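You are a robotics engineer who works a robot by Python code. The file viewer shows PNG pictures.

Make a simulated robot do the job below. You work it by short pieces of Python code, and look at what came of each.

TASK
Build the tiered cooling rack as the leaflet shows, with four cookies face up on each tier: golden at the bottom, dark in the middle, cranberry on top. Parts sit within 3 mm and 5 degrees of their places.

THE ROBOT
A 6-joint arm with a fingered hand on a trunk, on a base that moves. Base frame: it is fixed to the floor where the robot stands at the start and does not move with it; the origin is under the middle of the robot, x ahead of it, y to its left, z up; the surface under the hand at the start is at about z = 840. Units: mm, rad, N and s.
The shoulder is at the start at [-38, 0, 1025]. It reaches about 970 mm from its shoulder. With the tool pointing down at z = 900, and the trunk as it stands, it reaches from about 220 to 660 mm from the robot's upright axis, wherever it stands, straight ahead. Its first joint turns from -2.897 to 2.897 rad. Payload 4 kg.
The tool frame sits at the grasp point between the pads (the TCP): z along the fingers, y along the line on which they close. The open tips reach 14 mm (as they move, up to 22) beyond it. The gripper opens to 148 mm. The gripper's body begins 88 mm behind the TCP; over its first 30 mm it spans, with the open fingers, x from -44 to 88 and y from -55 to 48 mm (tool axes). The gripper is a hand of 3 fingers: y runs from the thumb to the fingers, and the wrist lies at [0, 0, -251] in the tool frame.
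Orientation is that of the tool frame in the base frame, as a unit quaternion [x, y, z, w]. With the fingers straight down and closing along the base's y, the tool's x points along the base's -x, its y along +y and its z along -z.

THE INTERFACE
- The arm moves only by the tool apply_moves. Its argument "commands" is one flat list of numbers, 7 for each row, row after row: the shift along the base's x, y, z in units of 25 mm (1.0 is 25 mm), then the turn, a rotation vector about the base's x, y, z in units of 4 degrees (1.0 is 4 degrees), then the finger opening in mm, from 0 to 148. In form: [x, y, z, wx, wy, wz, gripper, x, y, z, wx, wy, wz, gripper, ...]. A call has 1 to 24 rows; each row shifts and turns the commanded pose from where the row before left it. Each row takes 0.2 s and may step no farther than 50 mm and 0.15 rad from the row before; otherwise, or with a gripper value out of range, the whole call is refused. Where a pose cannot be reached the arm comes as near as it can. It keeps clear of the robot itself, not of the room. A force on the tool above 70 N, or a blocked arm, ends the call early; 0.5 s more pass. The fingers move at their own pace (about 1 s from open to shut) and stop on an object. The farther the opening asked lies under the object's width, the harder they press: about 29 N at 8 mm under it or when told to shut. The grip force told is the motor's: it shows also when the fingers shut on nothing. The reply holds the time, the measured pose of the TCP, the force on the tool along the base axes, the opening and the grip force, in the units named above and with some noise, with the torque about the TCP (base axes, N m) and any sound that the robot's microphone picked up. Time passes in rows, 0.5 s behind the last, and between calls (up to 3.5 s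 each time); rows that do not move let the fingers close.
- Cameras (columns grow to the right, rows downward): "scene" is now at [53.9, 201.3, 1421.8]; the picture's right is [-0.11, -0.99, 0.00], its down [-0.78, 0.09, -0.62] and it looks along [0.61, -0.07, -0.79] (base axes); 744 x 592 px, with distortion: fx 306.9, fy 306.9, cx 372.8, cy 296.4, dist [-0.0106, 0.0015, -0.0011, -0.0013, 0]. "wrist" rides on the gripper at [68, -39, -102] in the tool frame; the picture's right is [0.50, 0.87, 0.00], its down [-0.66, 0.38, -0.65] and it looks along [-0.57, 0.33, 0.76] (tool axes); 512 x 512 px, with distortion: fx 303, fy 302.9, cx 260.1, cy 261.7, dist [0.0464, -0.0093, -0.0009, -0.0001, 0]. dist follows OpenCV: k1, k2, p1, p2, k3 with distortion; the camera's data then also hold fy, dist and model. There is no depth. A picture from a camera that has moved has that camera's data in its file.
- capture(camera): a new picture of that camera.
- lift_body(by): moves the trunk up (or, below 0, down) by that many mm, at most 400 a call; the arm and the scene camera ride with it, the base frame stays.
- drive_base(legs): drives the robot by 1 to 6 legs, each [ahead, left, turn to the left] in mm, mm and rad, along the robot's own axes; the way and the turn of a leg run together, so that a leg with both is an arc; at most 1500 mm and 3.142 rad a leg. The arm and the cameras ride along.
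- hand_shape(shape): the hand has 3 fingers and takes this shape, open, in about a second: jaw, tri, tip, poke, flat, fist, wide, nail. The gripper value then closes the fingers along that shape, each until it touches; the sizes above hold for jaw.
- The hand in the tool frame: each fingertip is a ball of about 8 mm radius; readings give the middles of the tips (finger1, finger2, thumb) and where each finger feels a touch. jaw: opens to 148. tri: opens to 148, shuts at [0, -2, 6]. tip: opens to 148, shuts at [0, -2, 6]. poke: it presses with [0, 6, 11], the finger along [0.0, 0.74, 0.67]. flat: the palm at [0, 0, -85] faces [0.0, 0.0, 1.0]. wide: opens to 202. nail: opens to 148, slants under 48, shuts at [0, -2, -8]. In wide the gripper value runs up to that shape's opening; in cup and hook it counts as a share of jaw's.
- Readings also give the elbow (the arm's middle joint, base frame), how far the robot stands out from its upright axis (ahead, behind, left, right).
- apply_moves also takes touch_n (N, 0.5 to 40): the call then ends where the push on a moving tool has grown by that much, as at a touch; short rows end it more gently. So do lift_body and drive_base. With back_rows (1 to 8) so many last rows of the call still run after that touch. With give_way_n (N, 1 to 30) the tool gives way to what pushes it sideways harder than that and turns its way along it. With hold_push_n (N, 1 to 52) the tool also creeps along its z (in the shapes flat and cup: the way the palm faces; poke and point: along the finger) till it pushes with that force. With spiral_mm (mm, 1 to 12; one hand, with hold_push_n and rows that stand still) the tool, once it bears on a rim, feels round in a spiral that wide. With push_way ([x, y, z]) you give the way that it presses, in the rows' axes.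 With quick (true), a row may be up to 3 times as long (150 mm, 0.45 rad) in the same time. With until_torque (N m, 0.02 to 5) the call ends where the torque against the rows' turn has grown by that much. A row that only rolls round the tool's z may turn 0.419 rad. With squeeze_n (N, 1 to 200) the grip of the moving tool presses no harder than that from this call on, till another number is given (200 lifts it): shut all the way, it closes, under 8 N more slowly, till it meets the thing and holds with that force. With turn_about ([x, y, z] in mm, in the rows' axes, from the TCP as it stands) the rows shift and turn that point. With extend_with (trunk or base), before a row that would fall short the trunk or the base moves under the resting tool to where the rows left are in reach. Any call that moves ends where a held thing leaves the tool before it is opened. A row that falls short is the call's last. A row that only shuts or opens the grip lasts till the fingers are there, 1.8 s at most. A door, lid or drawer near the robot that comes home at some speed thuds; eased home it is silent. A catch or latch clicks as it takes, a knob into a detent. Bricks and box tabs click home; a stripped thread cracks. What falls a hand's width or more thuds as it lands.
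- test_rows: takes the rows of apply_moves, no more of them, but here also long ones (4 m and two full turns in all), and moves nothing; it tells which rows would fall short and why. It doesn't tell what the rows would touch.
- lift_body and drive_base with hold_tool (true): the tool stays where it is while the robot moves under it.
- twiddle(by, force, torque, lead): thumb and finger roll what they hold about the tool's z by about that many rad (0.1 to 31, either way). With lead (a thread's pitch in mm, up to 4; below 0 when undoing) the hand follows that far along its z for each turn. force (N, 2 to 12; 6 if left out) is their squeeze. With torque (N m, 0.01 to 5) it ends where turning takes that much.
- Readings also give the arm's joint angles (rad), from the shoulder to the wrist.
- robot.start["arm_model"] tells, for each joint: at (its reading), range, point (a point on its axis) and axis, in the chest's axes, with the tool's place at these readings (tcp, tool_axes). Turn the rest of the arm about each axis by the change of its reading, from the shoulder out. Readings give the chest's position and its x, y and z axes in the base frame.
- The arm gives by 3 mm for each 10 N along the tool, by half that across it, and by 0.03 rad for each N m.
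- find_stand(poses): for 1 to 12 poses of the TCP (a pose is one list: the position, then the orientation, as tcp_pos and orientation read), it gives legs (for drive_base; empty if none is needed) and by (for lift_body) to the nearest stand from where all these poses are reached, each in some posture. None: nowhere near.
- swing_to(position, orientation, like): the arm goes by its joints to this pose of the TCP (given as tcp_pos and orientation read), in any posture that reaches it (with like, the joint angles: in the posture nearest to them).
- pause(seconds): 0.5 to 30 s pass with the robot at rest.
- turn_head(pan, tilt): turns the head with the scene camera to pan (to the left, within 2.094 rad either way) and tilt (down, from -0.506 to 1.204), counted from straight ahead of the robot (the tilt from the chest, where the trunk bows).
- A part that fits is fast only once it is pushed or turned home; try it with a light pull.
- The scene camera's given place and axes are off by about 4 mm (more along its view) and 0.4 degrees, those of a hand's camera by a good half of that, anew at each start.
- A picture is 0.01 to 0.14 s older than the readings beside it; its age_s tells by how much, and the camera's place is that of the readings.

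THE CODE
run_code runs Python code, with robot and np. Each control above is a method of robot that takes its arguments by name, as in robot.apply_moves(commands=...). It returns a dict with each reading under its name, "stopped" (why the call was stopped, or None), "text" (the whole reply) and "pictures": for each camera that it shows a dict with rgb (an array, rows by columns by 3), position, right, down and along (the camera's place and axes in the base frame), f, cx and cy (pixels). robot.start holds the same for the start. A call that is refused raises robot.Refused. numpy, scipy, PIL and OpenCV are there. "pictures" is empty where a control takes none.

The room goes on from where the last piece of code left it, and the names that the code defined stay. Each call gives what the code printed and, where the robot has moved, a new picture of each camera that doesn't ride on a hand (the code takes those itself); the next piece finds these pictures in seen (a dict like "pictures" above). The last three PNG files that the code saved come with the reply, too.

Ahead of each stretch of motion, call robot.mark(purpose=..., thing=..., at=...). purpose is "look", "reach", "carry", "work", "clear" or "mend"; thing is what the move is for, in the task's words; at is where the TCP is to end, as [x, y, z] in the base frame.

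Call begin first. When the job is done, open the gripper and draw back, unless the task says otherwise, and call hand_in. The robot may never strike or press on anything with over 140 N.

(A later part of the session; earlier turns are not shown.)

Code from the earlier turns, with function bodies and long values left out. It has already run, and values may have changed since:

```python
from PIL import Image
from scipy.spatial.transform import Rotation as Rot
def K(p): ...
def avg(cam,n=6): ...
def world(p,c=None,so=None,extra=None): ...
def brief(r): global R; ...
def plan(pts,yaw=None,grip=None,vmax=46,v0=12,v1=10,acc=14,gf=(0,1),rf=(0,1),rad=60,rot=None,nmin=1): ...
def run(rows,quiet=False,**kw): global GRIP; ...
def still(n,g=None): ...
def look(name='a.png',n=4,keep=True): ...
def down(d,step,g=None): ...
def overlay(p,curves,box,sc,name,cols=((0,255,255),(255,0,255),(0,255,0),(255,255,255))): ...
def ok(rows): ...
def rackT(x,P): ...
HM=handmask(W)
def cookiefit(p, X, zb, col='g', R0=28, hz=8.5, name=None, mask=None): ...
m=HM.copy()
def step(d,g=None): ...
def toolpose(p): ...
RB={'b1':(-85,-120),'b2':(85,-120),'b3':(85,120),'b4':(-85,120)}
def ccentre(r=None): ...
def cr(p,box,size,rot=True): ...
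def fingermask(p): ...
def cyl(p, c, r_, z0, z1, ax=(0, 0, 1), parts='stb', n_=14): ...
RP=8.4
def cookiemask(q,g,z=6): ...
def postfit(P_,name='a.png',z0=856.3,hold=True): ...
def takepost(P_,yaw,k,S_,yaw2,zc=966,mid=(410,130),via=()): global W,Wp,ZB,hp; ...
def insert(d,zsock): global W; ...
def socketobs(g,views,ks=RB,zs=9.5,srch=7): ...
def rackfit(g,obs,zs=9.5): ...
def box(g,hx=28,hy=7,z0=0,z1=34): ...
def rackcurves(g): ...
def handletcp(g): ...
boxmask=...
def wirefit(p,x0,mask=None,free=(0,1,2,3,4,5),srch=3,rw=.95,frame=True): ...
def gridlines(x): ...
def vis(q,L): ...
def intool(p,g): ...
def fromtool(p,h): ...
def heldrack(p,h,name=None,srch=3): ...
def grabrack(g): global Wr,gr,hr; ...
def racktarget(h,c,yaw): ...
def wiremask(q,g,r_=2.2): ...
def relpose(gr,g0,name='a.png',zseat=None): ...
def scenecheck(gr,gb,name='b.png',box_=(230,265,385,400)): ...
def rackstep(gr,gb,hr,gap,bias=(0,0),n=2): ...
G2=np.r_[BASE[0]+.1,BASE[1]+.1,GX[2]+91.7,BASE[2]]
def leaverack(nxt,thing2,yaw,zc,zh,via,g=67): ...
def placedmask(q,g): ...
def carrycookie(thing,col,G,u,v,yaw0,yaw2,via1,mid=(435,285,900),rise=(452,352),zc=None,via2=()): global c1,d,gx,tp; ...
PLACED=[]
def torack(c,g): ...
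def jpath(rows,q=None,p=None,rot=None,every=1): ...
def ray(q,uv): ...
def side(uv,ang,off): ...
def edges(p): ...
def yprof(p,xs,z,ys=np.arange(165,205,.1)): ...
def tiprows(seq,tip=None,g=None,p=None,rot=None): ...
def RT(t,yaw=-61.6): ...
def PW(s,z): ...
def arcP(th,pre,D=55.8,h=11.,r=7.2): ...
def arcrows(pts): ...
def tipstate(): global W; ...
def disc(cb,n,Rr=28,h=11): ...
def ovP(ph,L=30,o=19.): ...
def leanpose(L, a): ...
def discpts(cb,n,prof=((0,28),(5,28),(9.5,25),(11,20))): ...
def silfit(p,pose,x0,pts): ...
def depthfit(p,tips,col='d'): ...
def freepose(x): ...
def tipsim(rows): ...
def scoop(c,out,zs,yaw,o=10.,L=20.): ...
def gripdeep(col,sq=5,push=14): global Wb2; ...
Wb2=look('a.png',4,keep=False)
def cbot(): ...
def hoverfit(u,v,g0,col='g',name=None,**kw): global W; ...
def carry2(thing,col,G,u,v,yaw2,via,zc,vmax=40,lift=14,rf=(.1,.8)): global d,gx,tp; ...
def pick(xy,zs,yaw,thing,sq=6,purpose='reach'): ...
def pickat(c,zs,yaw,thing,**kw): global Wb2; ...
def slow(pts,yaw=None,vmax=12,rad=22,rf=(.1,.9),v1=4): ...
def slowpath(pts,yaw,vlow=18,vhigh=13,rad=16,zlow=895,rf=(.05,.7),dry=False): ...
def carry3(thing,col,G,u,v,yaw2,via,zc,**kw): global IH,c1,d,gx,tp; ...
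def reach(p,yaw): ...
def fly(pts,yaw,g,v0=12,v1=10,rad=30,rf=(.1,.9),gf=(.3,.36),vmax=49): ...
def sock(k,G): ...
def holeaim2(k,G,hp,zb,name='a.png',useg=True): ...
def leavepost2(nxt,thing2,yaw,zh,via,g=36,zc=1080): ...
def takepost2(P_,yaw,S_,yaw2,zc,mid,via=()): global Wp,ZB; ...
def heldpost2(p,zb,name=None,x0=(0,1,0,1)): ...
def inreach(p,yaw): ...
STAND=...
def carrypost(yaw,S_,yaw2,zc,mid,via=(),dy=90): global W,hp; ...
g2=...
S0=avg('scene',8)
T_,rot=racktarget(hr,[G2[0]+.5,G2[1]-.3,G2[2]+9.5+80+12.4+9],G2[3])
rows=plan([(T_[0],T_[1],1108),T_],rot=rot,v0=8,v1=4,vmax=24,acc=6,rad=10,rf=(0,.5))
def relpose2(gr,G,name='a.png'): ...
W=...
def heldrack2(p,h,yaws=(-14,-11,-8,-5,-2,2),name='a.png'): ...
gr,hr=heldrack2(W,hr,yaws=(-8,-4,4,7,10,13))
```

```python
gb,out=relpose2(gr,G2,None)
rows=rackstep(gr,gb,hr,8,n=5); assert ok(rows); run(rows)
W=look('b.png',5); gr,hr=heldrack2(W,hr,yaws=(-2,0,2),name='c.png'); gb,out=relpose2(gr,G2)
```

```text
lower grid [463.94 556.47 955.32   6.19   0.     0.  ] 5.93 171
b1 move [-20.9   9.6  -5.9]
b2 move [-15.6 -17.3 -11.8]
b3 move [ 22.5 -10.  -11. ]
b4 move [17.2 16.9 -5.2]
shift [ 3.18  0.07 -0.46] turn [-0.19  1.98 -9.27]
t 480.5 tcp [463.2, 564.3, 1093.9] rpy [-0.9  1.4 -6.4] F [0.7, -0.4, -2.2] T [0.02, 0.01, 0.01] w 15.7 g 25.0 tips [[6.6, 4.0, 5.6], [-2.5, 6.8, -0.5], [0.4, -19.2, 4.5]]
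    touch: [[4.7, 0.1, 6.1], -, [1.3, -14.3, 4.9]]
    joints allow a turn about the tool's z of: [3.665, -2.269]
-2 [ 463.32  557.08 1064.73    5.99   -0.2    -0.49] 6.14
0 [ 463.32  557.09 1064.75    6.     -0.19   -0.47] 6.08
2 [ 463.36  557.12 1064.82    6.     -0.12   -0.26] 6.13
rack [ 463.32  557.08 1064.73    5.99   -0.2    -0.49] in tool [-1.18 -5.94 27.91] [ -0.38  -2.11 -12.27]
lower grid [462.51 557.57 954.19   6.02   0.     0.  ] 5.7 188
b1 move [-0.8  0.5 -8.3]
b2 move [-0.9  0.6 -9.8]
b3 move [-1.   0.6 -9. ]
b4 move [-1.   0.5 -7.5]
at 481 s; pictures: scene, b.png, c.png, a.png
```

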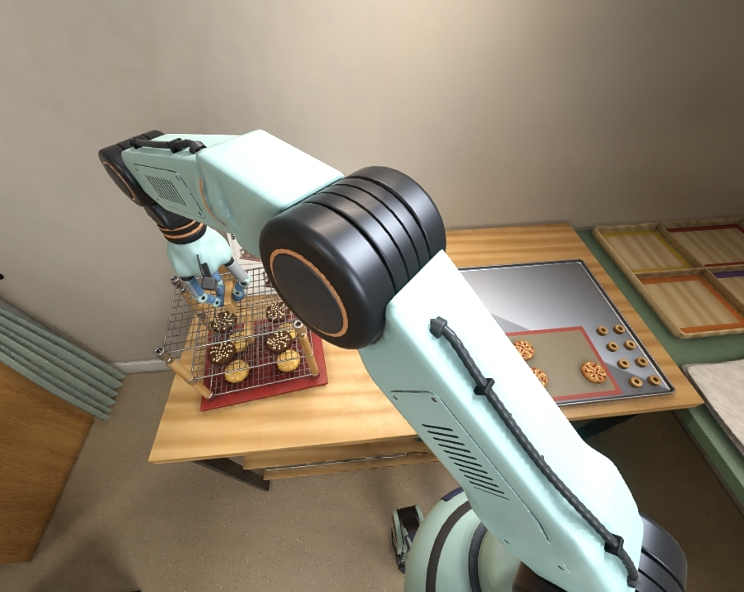

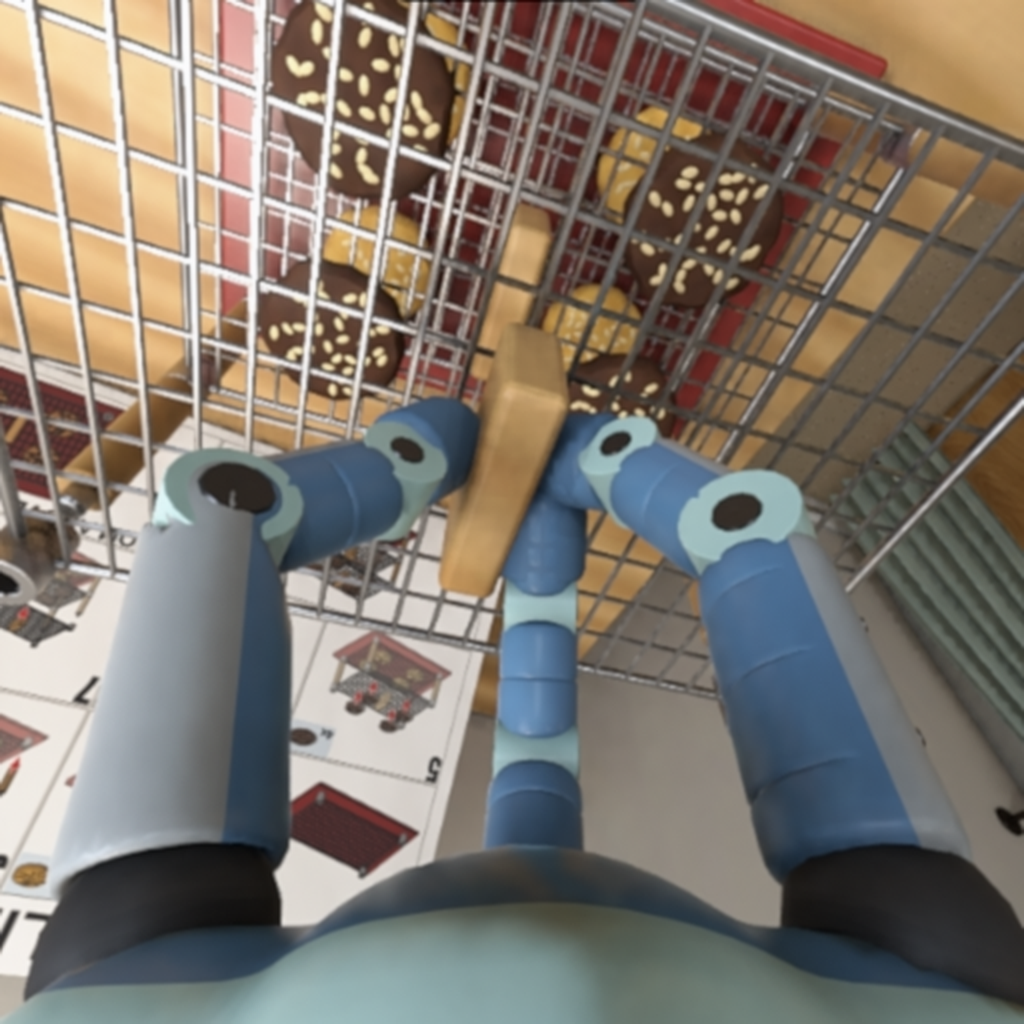

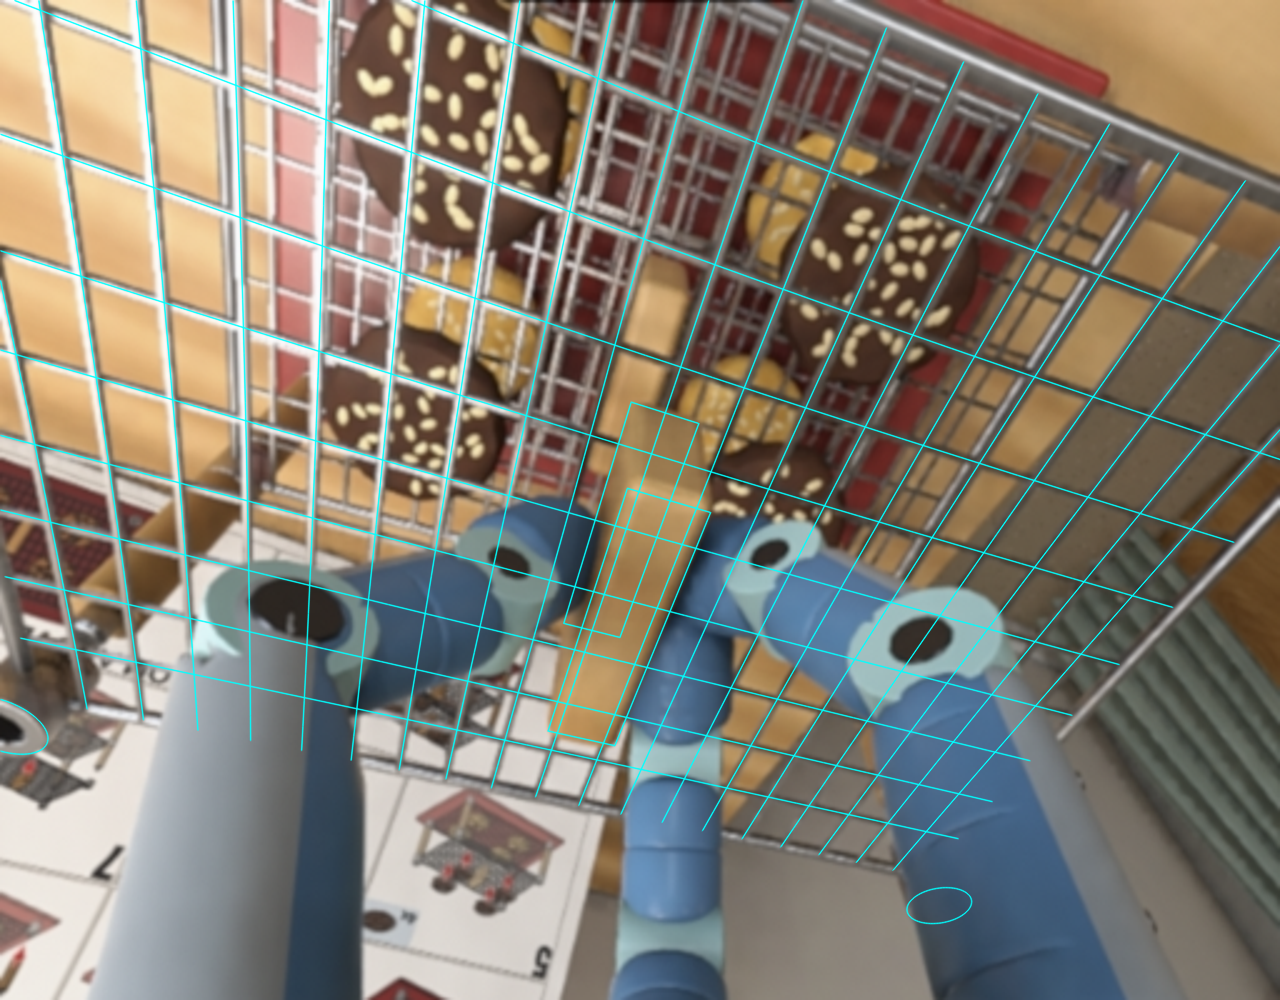

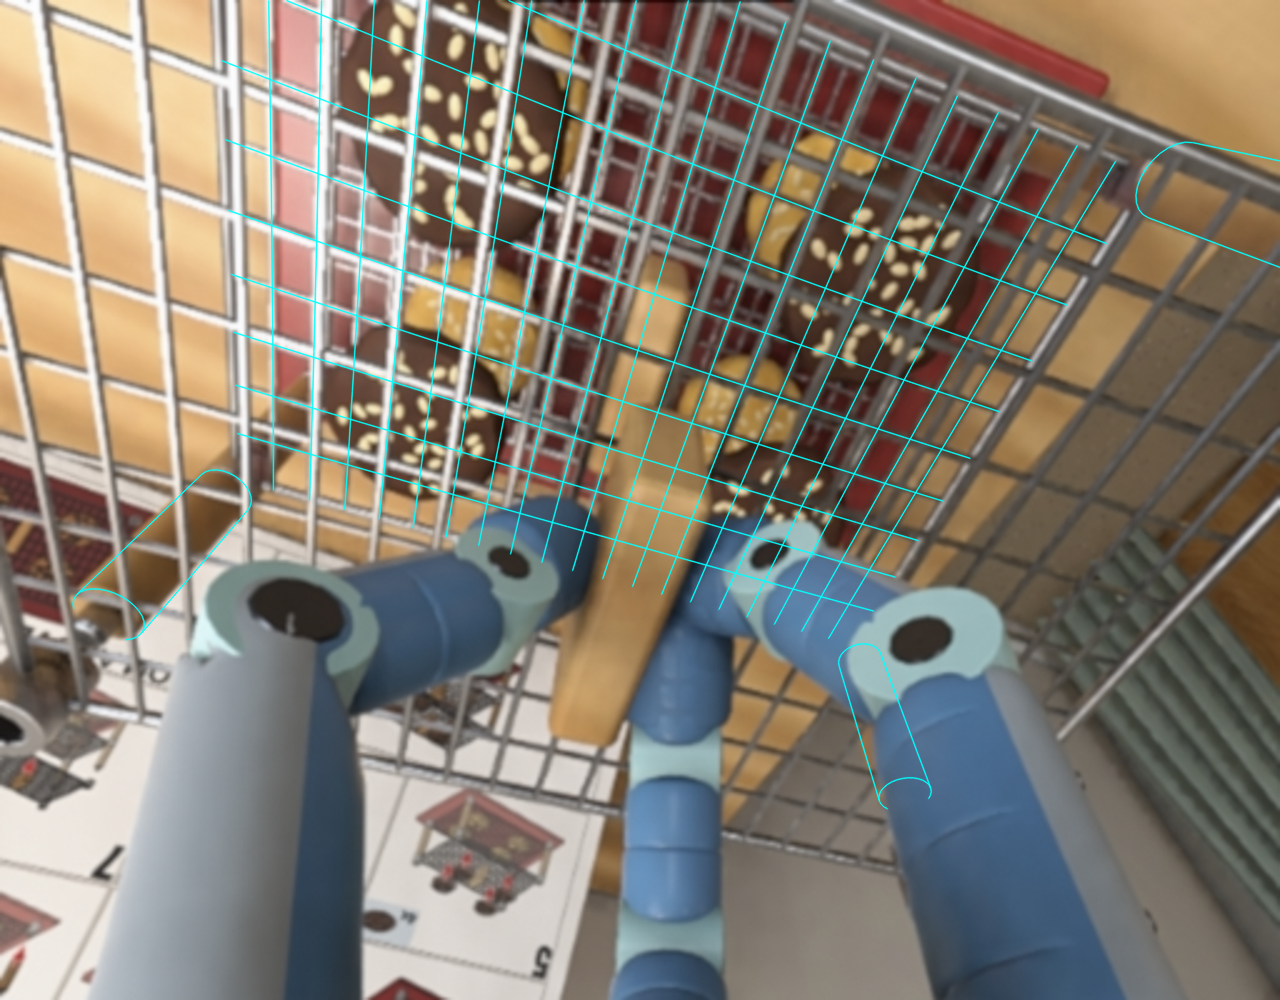

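```python
rows=rackstep(gr,gb,hr,3.8,n=2); run(rows)
W=look('c.png',5); gr,hr=heldrack2(W,hr,yaws=(0,),name=None); gb,out=relpose2(gr,G2,None)
S=avg('scene',10); S['cam']='scene'; S['stand']=STAND
Image.fromarray(S['rgb'][225:410,145:335]).resize((1140,1110),Image.LANCZOS).save('b.png')
Image.fromarray(cr(W,(0,180,120,310),(840,910),False)).save('a.png')
```

```text
shift [-0.56  0.42 -4.83] turn [0.14 0.51 0.03]
t 481.4 tcp [463.3, 563.0, 1087.5] rpy [-0.9  2.  -6.6] F [0.5, 0.0, -2.0] T [-0.01, 0.01, -0.03] w 15.6 g 25.0 tips [[6.6, 4.0, 5.6], [-2.5, 6.8, -0.5], [0.4, -19.2, 4.5]]
    touch: [[4.8, 0.8, 5.9], -, [0.7, -13.6, 4.7]]
    joints allow a turn about the tool's z of: [3.665, -2.269]
0 [ 462.71  556.73 1059.73    5.8     0.09   -0.09] 5.91
rack [ 462.71  556.73 1059.73    5.8     0.09   -0.09] in tool [-1.23 -5.9  28.05] [ -0.46  -2.29 -12.17]
lower grid [462.91 556.48 954.22   6.4    0.     0.  ] 5.77 186
b1 move [ 1.5 -1.  -3.3]
b2 move [ 1.3  0.8 -3.6]
b3 move [-1.2  0.5 -3.9]
b4 move [-1.  -1.3 -3.7]
at 481 s; pictures: scene, c.png, b.png, a.png
```

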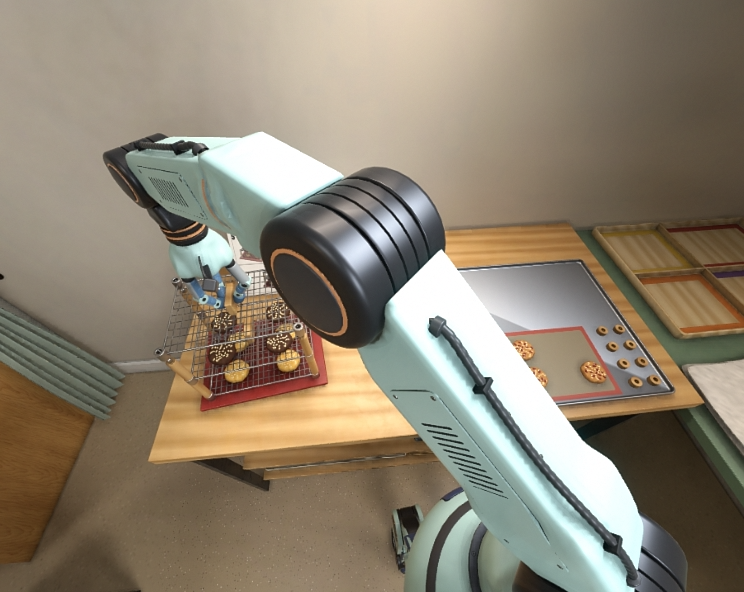

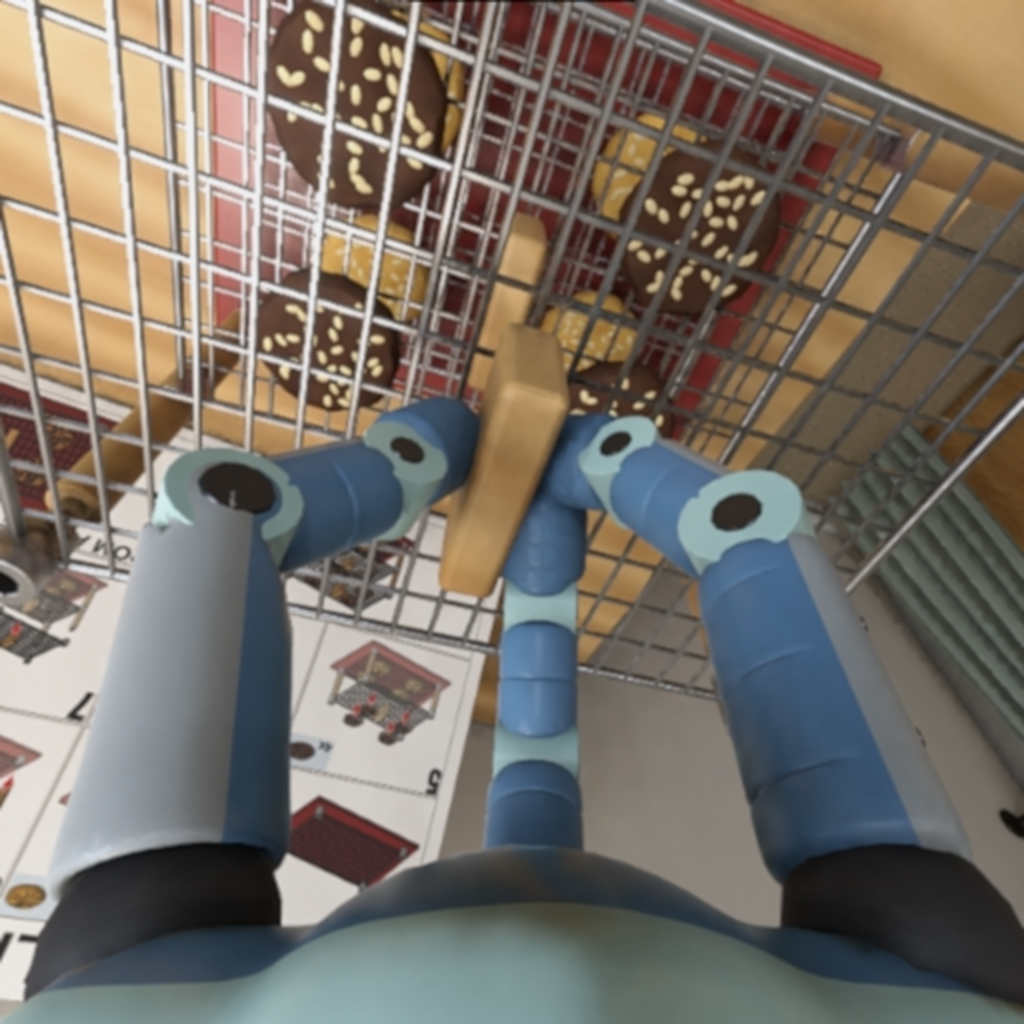

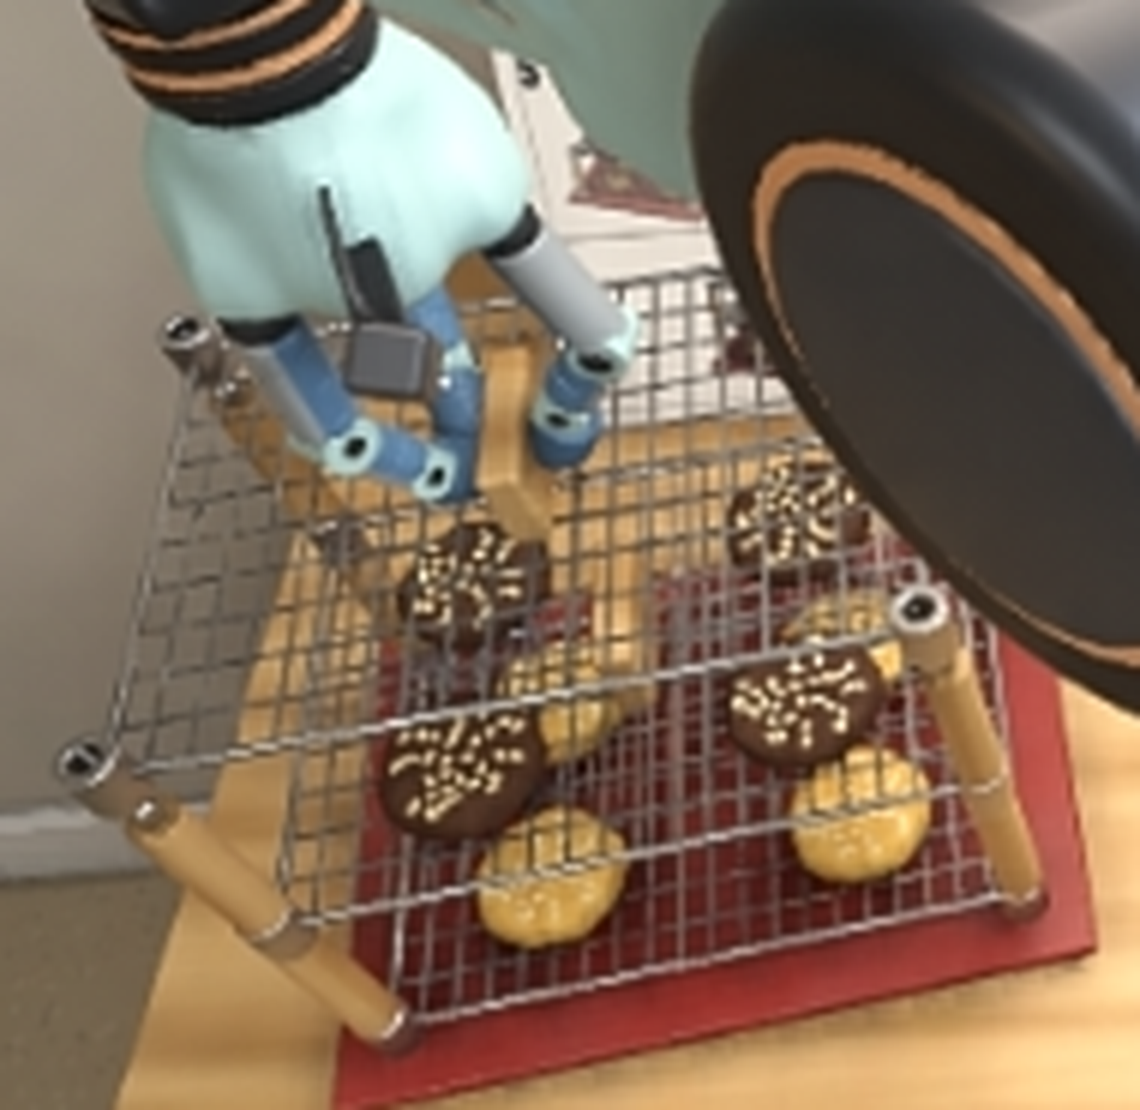

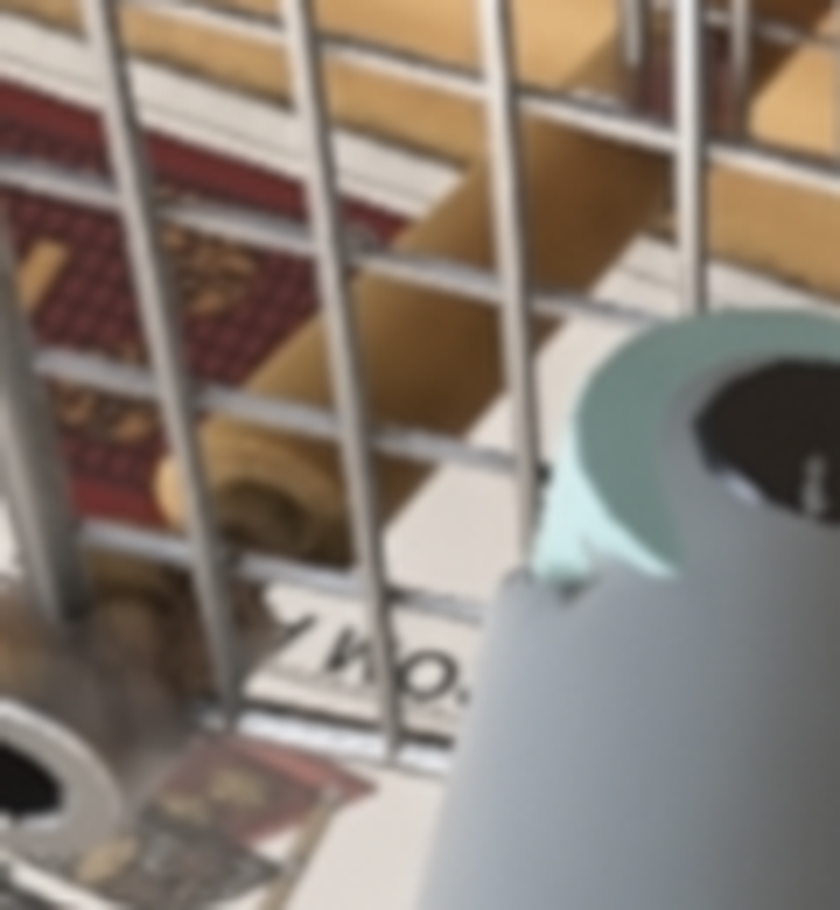

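```python
rows=down(18,1.3); r0=step((.15,-.15,-.8)); r0=np.array(r0,float).reshape(-1,7); r0[0,5]=.42/4
run(np.vstack([r0,rows]),touch_n=7)
W=look('c.png',5); gr,hr=heldrack2(W,hr,yaws=(0,),name=None); gb,out=relpose2(gr,G2,None); print('grid spacing',gr[2]-gb[2])
S=avg('scene',10); S['cam']='scene'; S['stand']=STAND
Image.fromarray(S['rgb'][225:410,145:335]).resize((1140,1110),Image.LANCZOS).save('b.png')
Image.fromarray(cr(W,(0,180,120,310),(840,910),False)).save('a.png')
```

```text
t 485.1 tcp [462.5, 561.3, 1075.0] rpy [-0.8  2.1 -6. ] F [0.4, -0.6, 0.7] T [-0.02, 0.01, 0.0] w 15.6 g 24.7 tips [[6.6, 4.0, 5.6], [-2.5, 6.8, -0.5], [-0.3, -17.6, 5.0]]
    touch: [[5.7, 1.5, 5.7], -, [1.7, -14.7, 4.9]]
    joints allow a turn about the tool's z of: [3.665, -2.269]
    stopped in row 15: the force on the tool changed by as much as was asked; the commanded pose now lies on the row's line, as far along as the tool got
0 [ 462.89  556.14 1045.85    6.01    0.02    0.05] 6.19
rack [ 462.89  556.14 1045.85    6.01    0.02    0.05] in tool [-1.3  -5.79 27.66] [ -0.37  -2.13 -12.03]
lower grid [463.4  556.78 954.13   6.23   0.     0.  ] 6.24 165
b1 move [ 1.   0.4 10.1]
b2 move [ 0.9  1.  10.3]
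b3 move [ 0.   0.9 10.2]
b4 move [ 0.1  0.3 10.1]
grid spacing 91.71432454522528
at 485 s; pictures: scene, c.png, b.png, a.png
```

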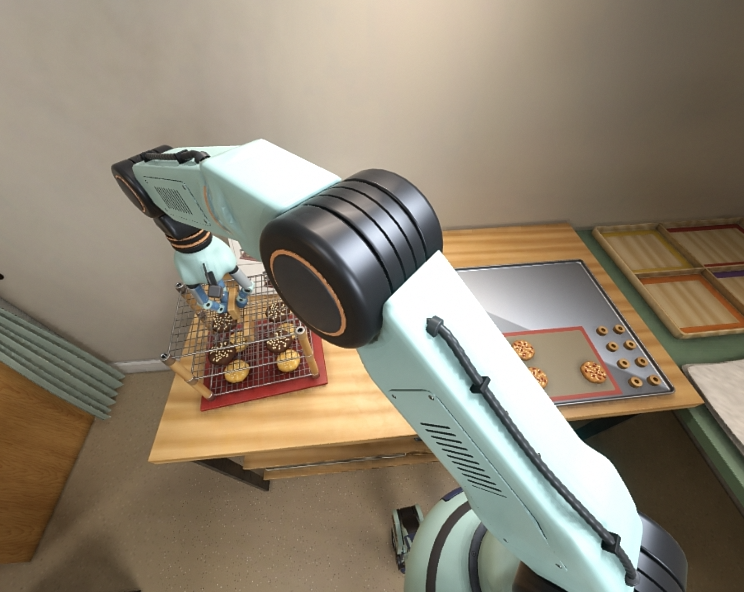

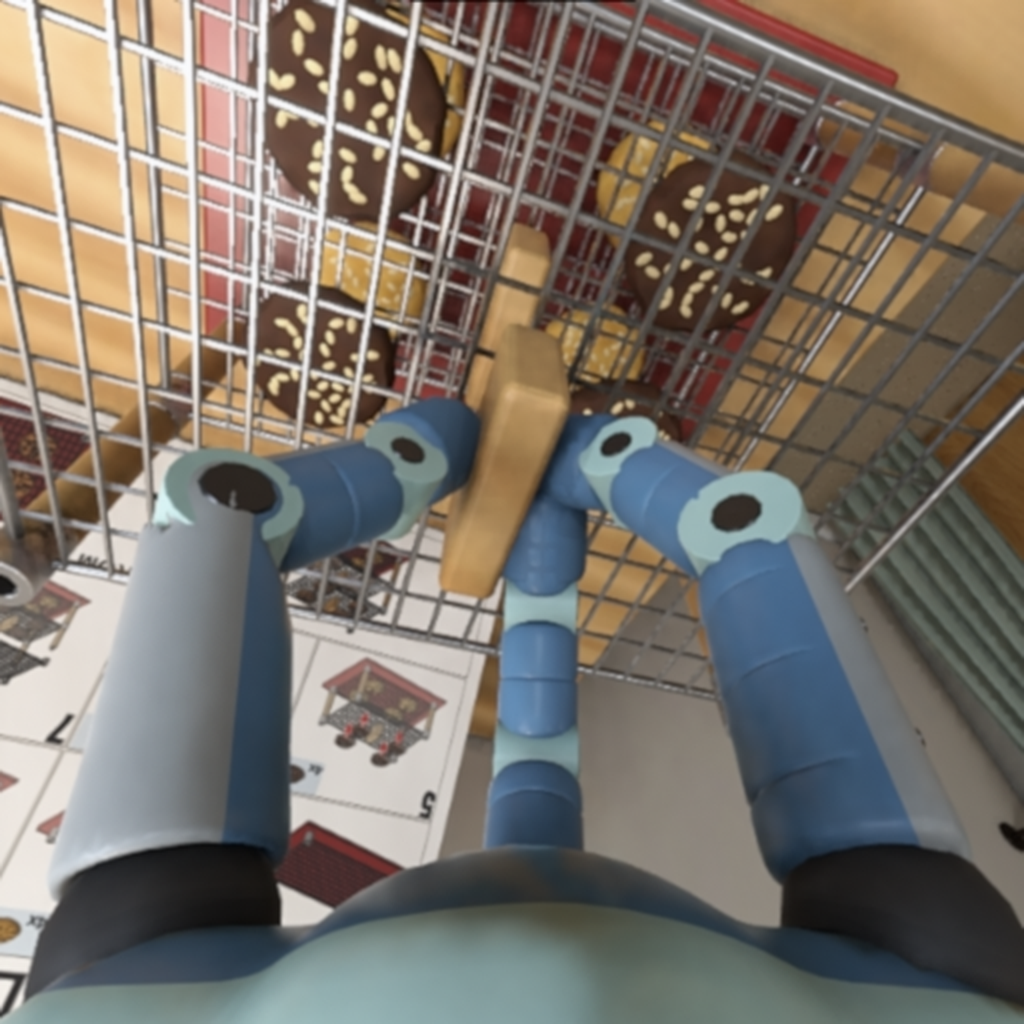

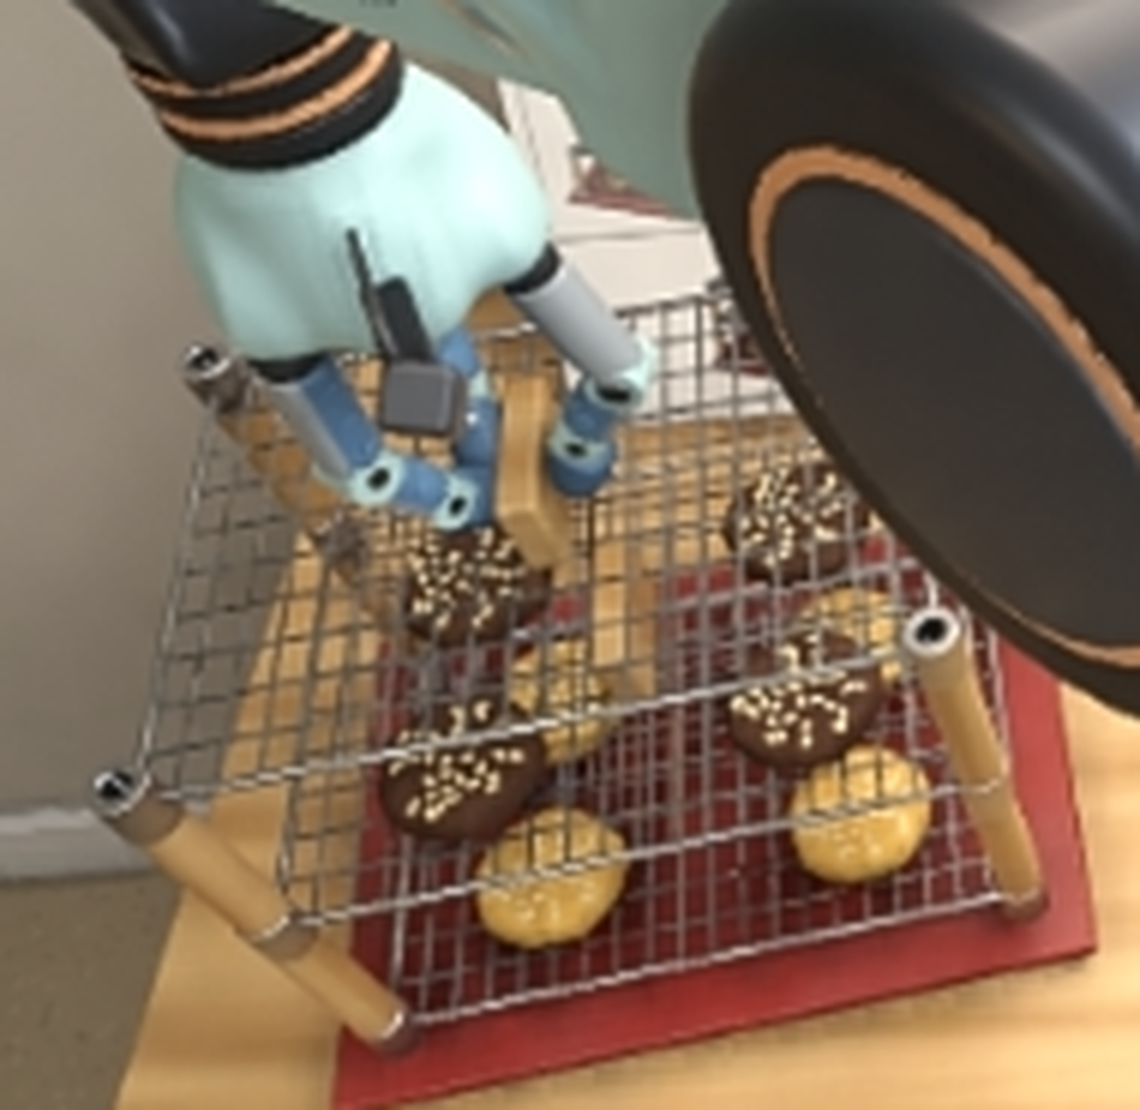

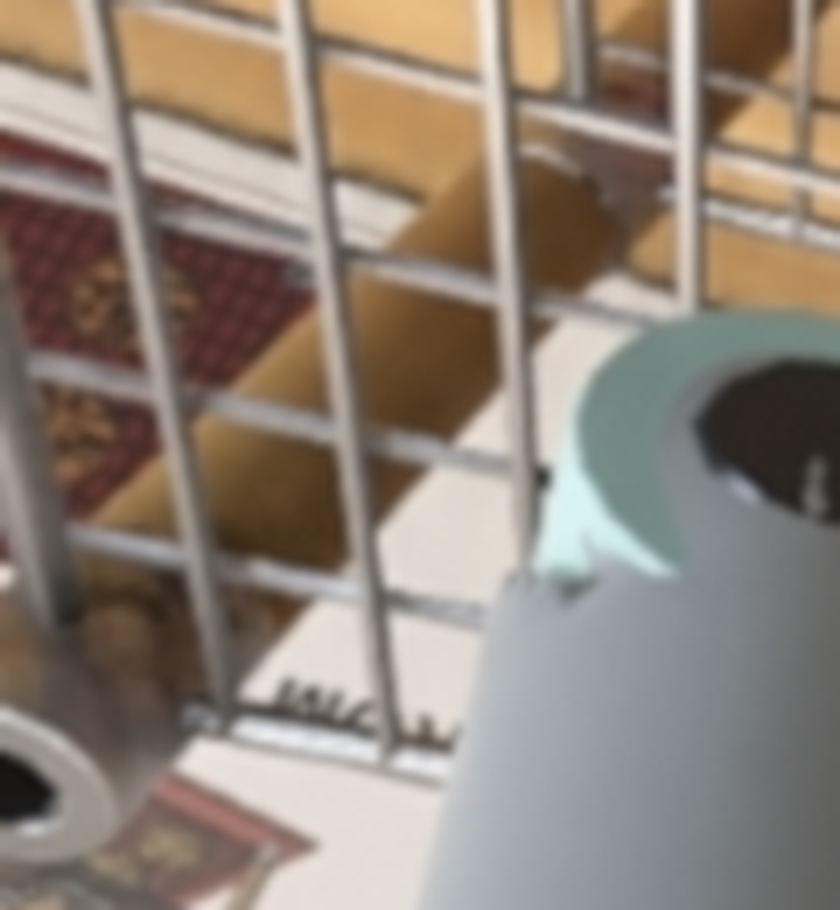

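```python
G3=np.array([462.9,556.4,1045.9,6.15]); PLACED2=list(PLACED); PLACED=[]
p0=np.array(R['tcp_pos']); robot.mark(purpose='clear',thing='rack',at=[p0[0],p0[1],1115])
run(still(1,44))
robot.mark(purpose='reach',thing='cranberry cookie',at=[396,-22,893])
if fly([(p0[0],p0[1],1118),(450,350,1112),(398,-10,930),(396,-22,893)],-53.75,66,v0=10,v1=8,rad=22,rf=(.15,.9),gf=(.2,.28)):
    W=look('a.png'); c,rr,npt,e=cookiefit(world(W),(396,-22),845,'c',hz=10.8,name='b.png'); print(c,rr,npt,e,toolpose(W)[0])
    S=avg('scene',10); S['cam']='scene'; S['stand']=STAND; S1=S
    Image.fromarray(S['rgb'][225:410,145:335]).resize((1140,1110),Image.LANCZOS).save('c.png')
```

```text
t 486.4 tcp [462.3, 561.5, 1074.7] rpy [-0.8  2.1 -6. ] F [-0.7, -0.1, -0.3] T [0.01, 0.01, 0.02] w 43.9 g 0.1 tips [[25.4, 14.7, 5.7], [-26.0, 16.2, 6.0], [0.1, -29.9, 6.3]]
    mean force: [0.26, 0.08, -0.04]
    joints allow a turn about the tool's z of: [3.665, -2.269]
18 rows
t 490.4 tcp [396.6, -21.5, 891.4] rpy [  0.2   0.2 -53.7] F [-0.9, 0.7, -0.1] T [-0.03, -0.01, 0.02] w 65.0 g 0.1 tips [[36.2, 19.7, 6.0], [-35.8, 21.1, 5.4], [0.0, -40.7, 5.9]]
    joints allow a turn about the tool's z of: [4.014, -1.92]
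[395.18 -21.22] 27.6 85 0.32 [395.6  -21.13 890.91]
at 490 s; pictures: scene, a.png, b.png, c.png
```

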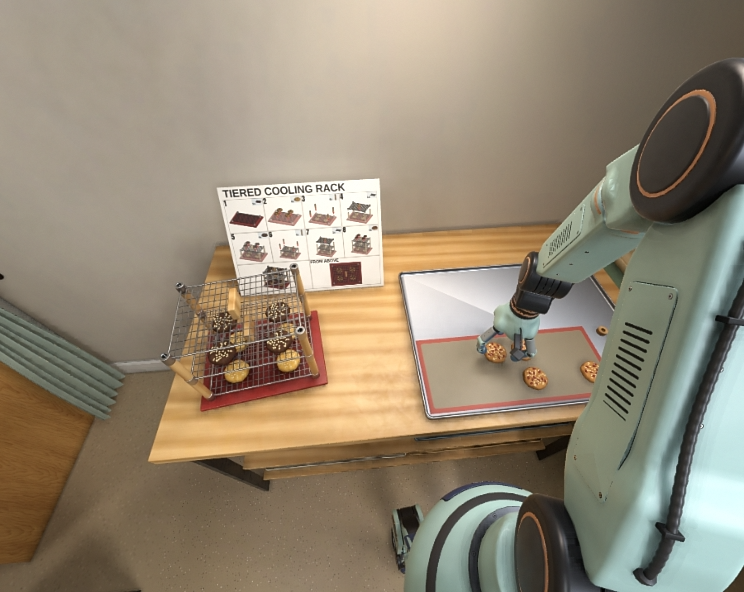

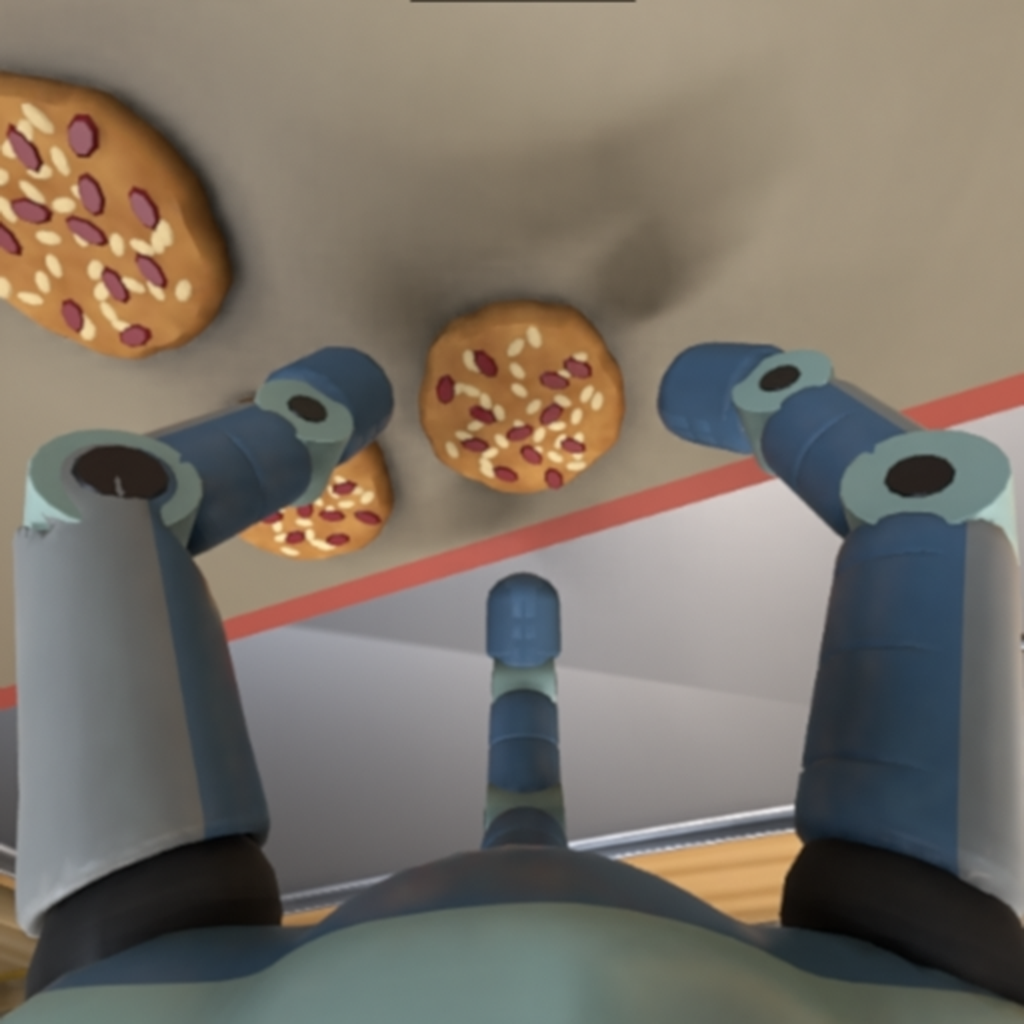

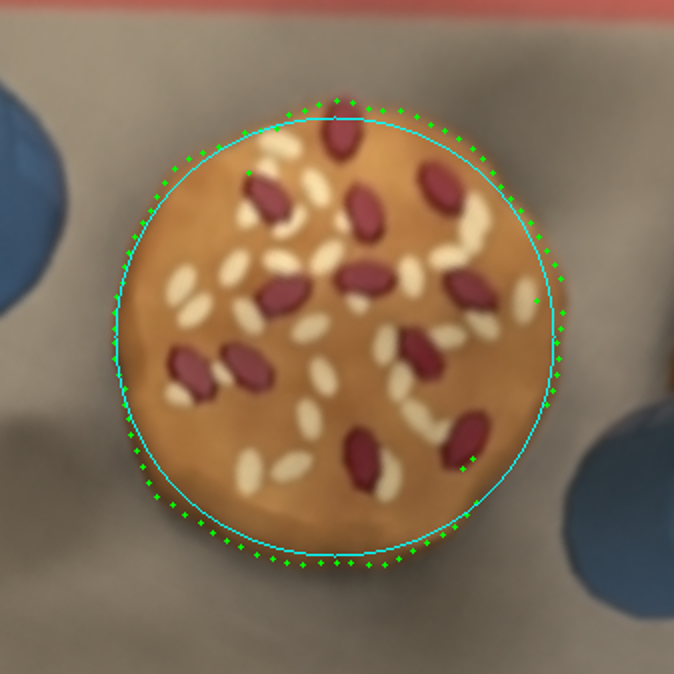

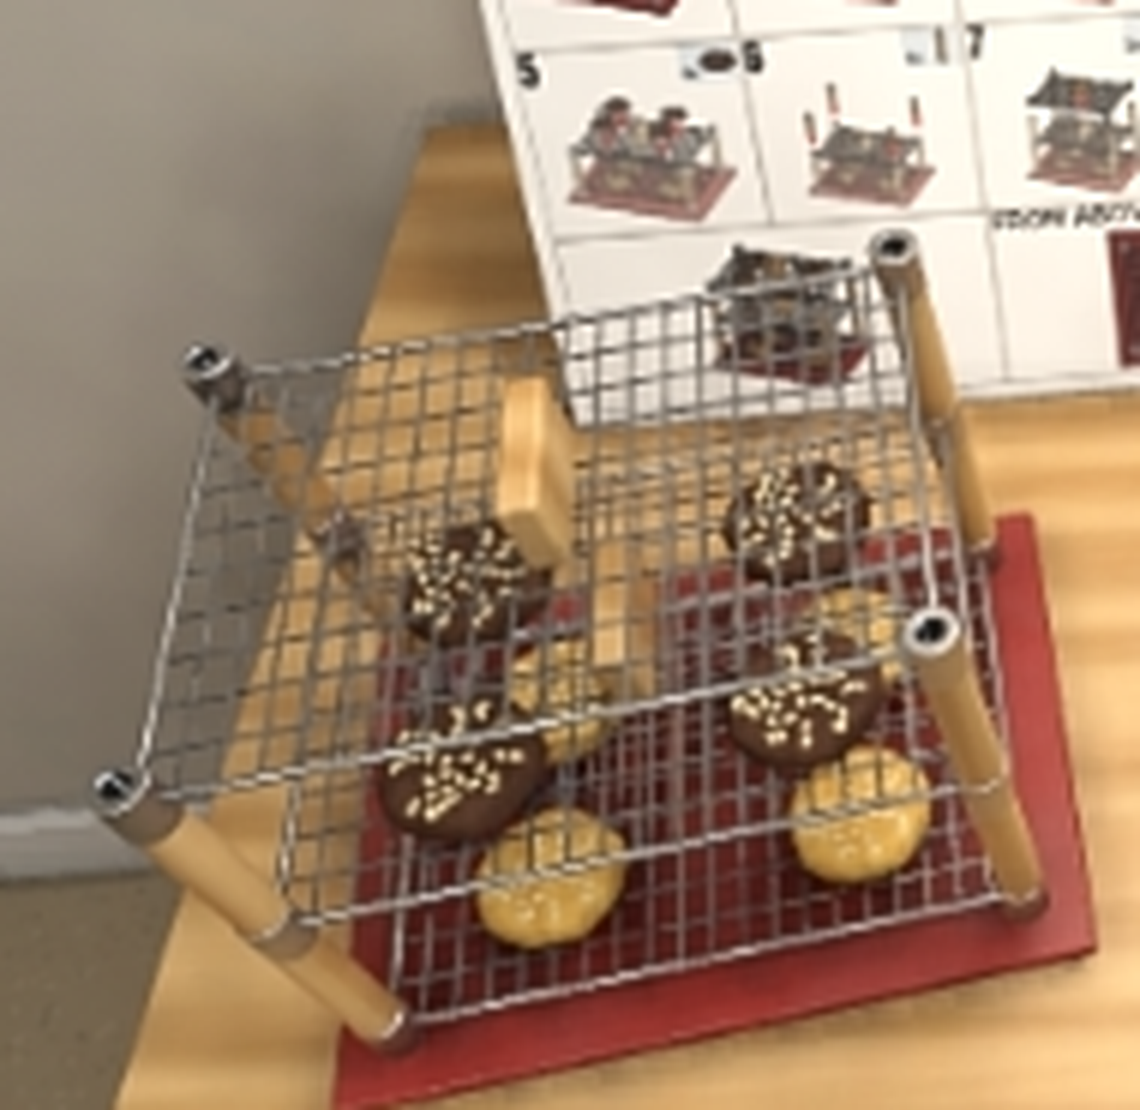

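```python
pickat(c,845,-53.75,'cranberry cookie'); print(ccentre(),toolpose(Wb2)[0])
if R['width']>48 and not R['stopped']:
    print(carry3('cranberry cookie','c',G3,40,60,-53.75,[(462,250,886),(472,345,1090),(476,390,1103)],1103,vlow=18,vhigh=12))
```

```text
t 491.7 tcp [395.7, -21.8, 862.1] rpy [  0.   -0.3 -53.6] F [0.0, 0.2, -0.3] T [-0.01, 0.01, -0.01] w 65.0 g 0.1 tips [[36.2, 19.7, 6.0], [-35.8, 21.1, 5.4], [0.0, -40.7, 5.9]]
    joints allow a turn about the tool's z of: [4.014, -1.92]
t 493.4 tcp [394.4, -21.2, 858.8] rpy [ -0.   -0.4 -53.6] F [-1.0, -0.1, 9.5] T [-0.06, 0.0, 0.0] w 52.0 g 5.8 tips [[29.0, 16.8, 4.5], [-29.8, 17.7, 5.8], [0.0, -33.0, 6.0]]
    mean force: [-0.29, -0.08, 8.24]
    touch: [[25.5, 14.3, 8.2], [-26.5, 15.0, 9.1], [0.1, -29.2, 9.0]]
    joints allow a turn about the tool's z of: [4.014, -1.92]
(array([-0.69,  0.43, 29.64]), array([3.7, 3.3, 3. ])) [394.7  -21.19 858.16]
3 legs of 23
t 498.3 tcp [465.6, 265.8, 916.1] rpy [  0.3   0.  -53.7] F [1.1, 0.2, -0.6] T [0.02, 0.0, 0.0] w 51.7 g 6.1 tips [[27.9, 17.5, 4.9], [-29.8, 17.7, 5.8], [0.0, -33.0, 6.0]]
    touch: [[23.2, 13.9, 4.8], [-26.2, 14.6, 6.3], [-1.3, -27.4, 5.8]]
    joints allow a turn about the tool's z of: [3.316, -2.618]
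shift [-0.14  0.75 -1.42 -2.2 ] [-0.93  1.73  0.01]
t 503.2 tcp [478.7, 402.2, 1101.1] rpy [  0.3   0.  -53.7] F [-0.4, -0.9, -0.9] T [0.0, -0.02, 0.03] w 51.0 g 6.3 tips [[28.3, 16.5, 5.6], [-29.8, 17.7, 5.8], [0.0, -33.0, 6.0]]
    touch: [[24.2, 14.4, 5.8], [-25.6, 14.4, 6.5], [-0.9, -26.4, 5.7]]
    joints allow a turn about the tool's z of: [2.967, -2.967]
t 508.1 tcp [493.4, 620.6, 1065.6] rpy [  0.1   0.1 -53.7] F [-0.5, -0.1, -0.3] T [0.0, -0.01, 0.01] w 52.1 g 5.9 tips [[29.3, 17.2, 5.2], [-29.8, 17.7, 5.8], [0.0, -33.0, 6.0]]
    touch: [[24.6, 14.1, 4.7], [-24.9, 14.7, 6.6], [-0.8, -26.4, 5.6]]
    joints allow a turn about the tool's z of: [2.793, -3.142]
grid [ 462.61  556.56 1046.98    6.11] 7.77 226 cookie [495.25 621.71] 28.4 56 0.76 target [495.99 620.48] move [ 0.74 -1.23] tool [ 493.7   621.39 1066.26] gap 2.3
by in-hand offset [ 0.35 -1.18]
True
at 508 s; pictures: scene, a.png
```

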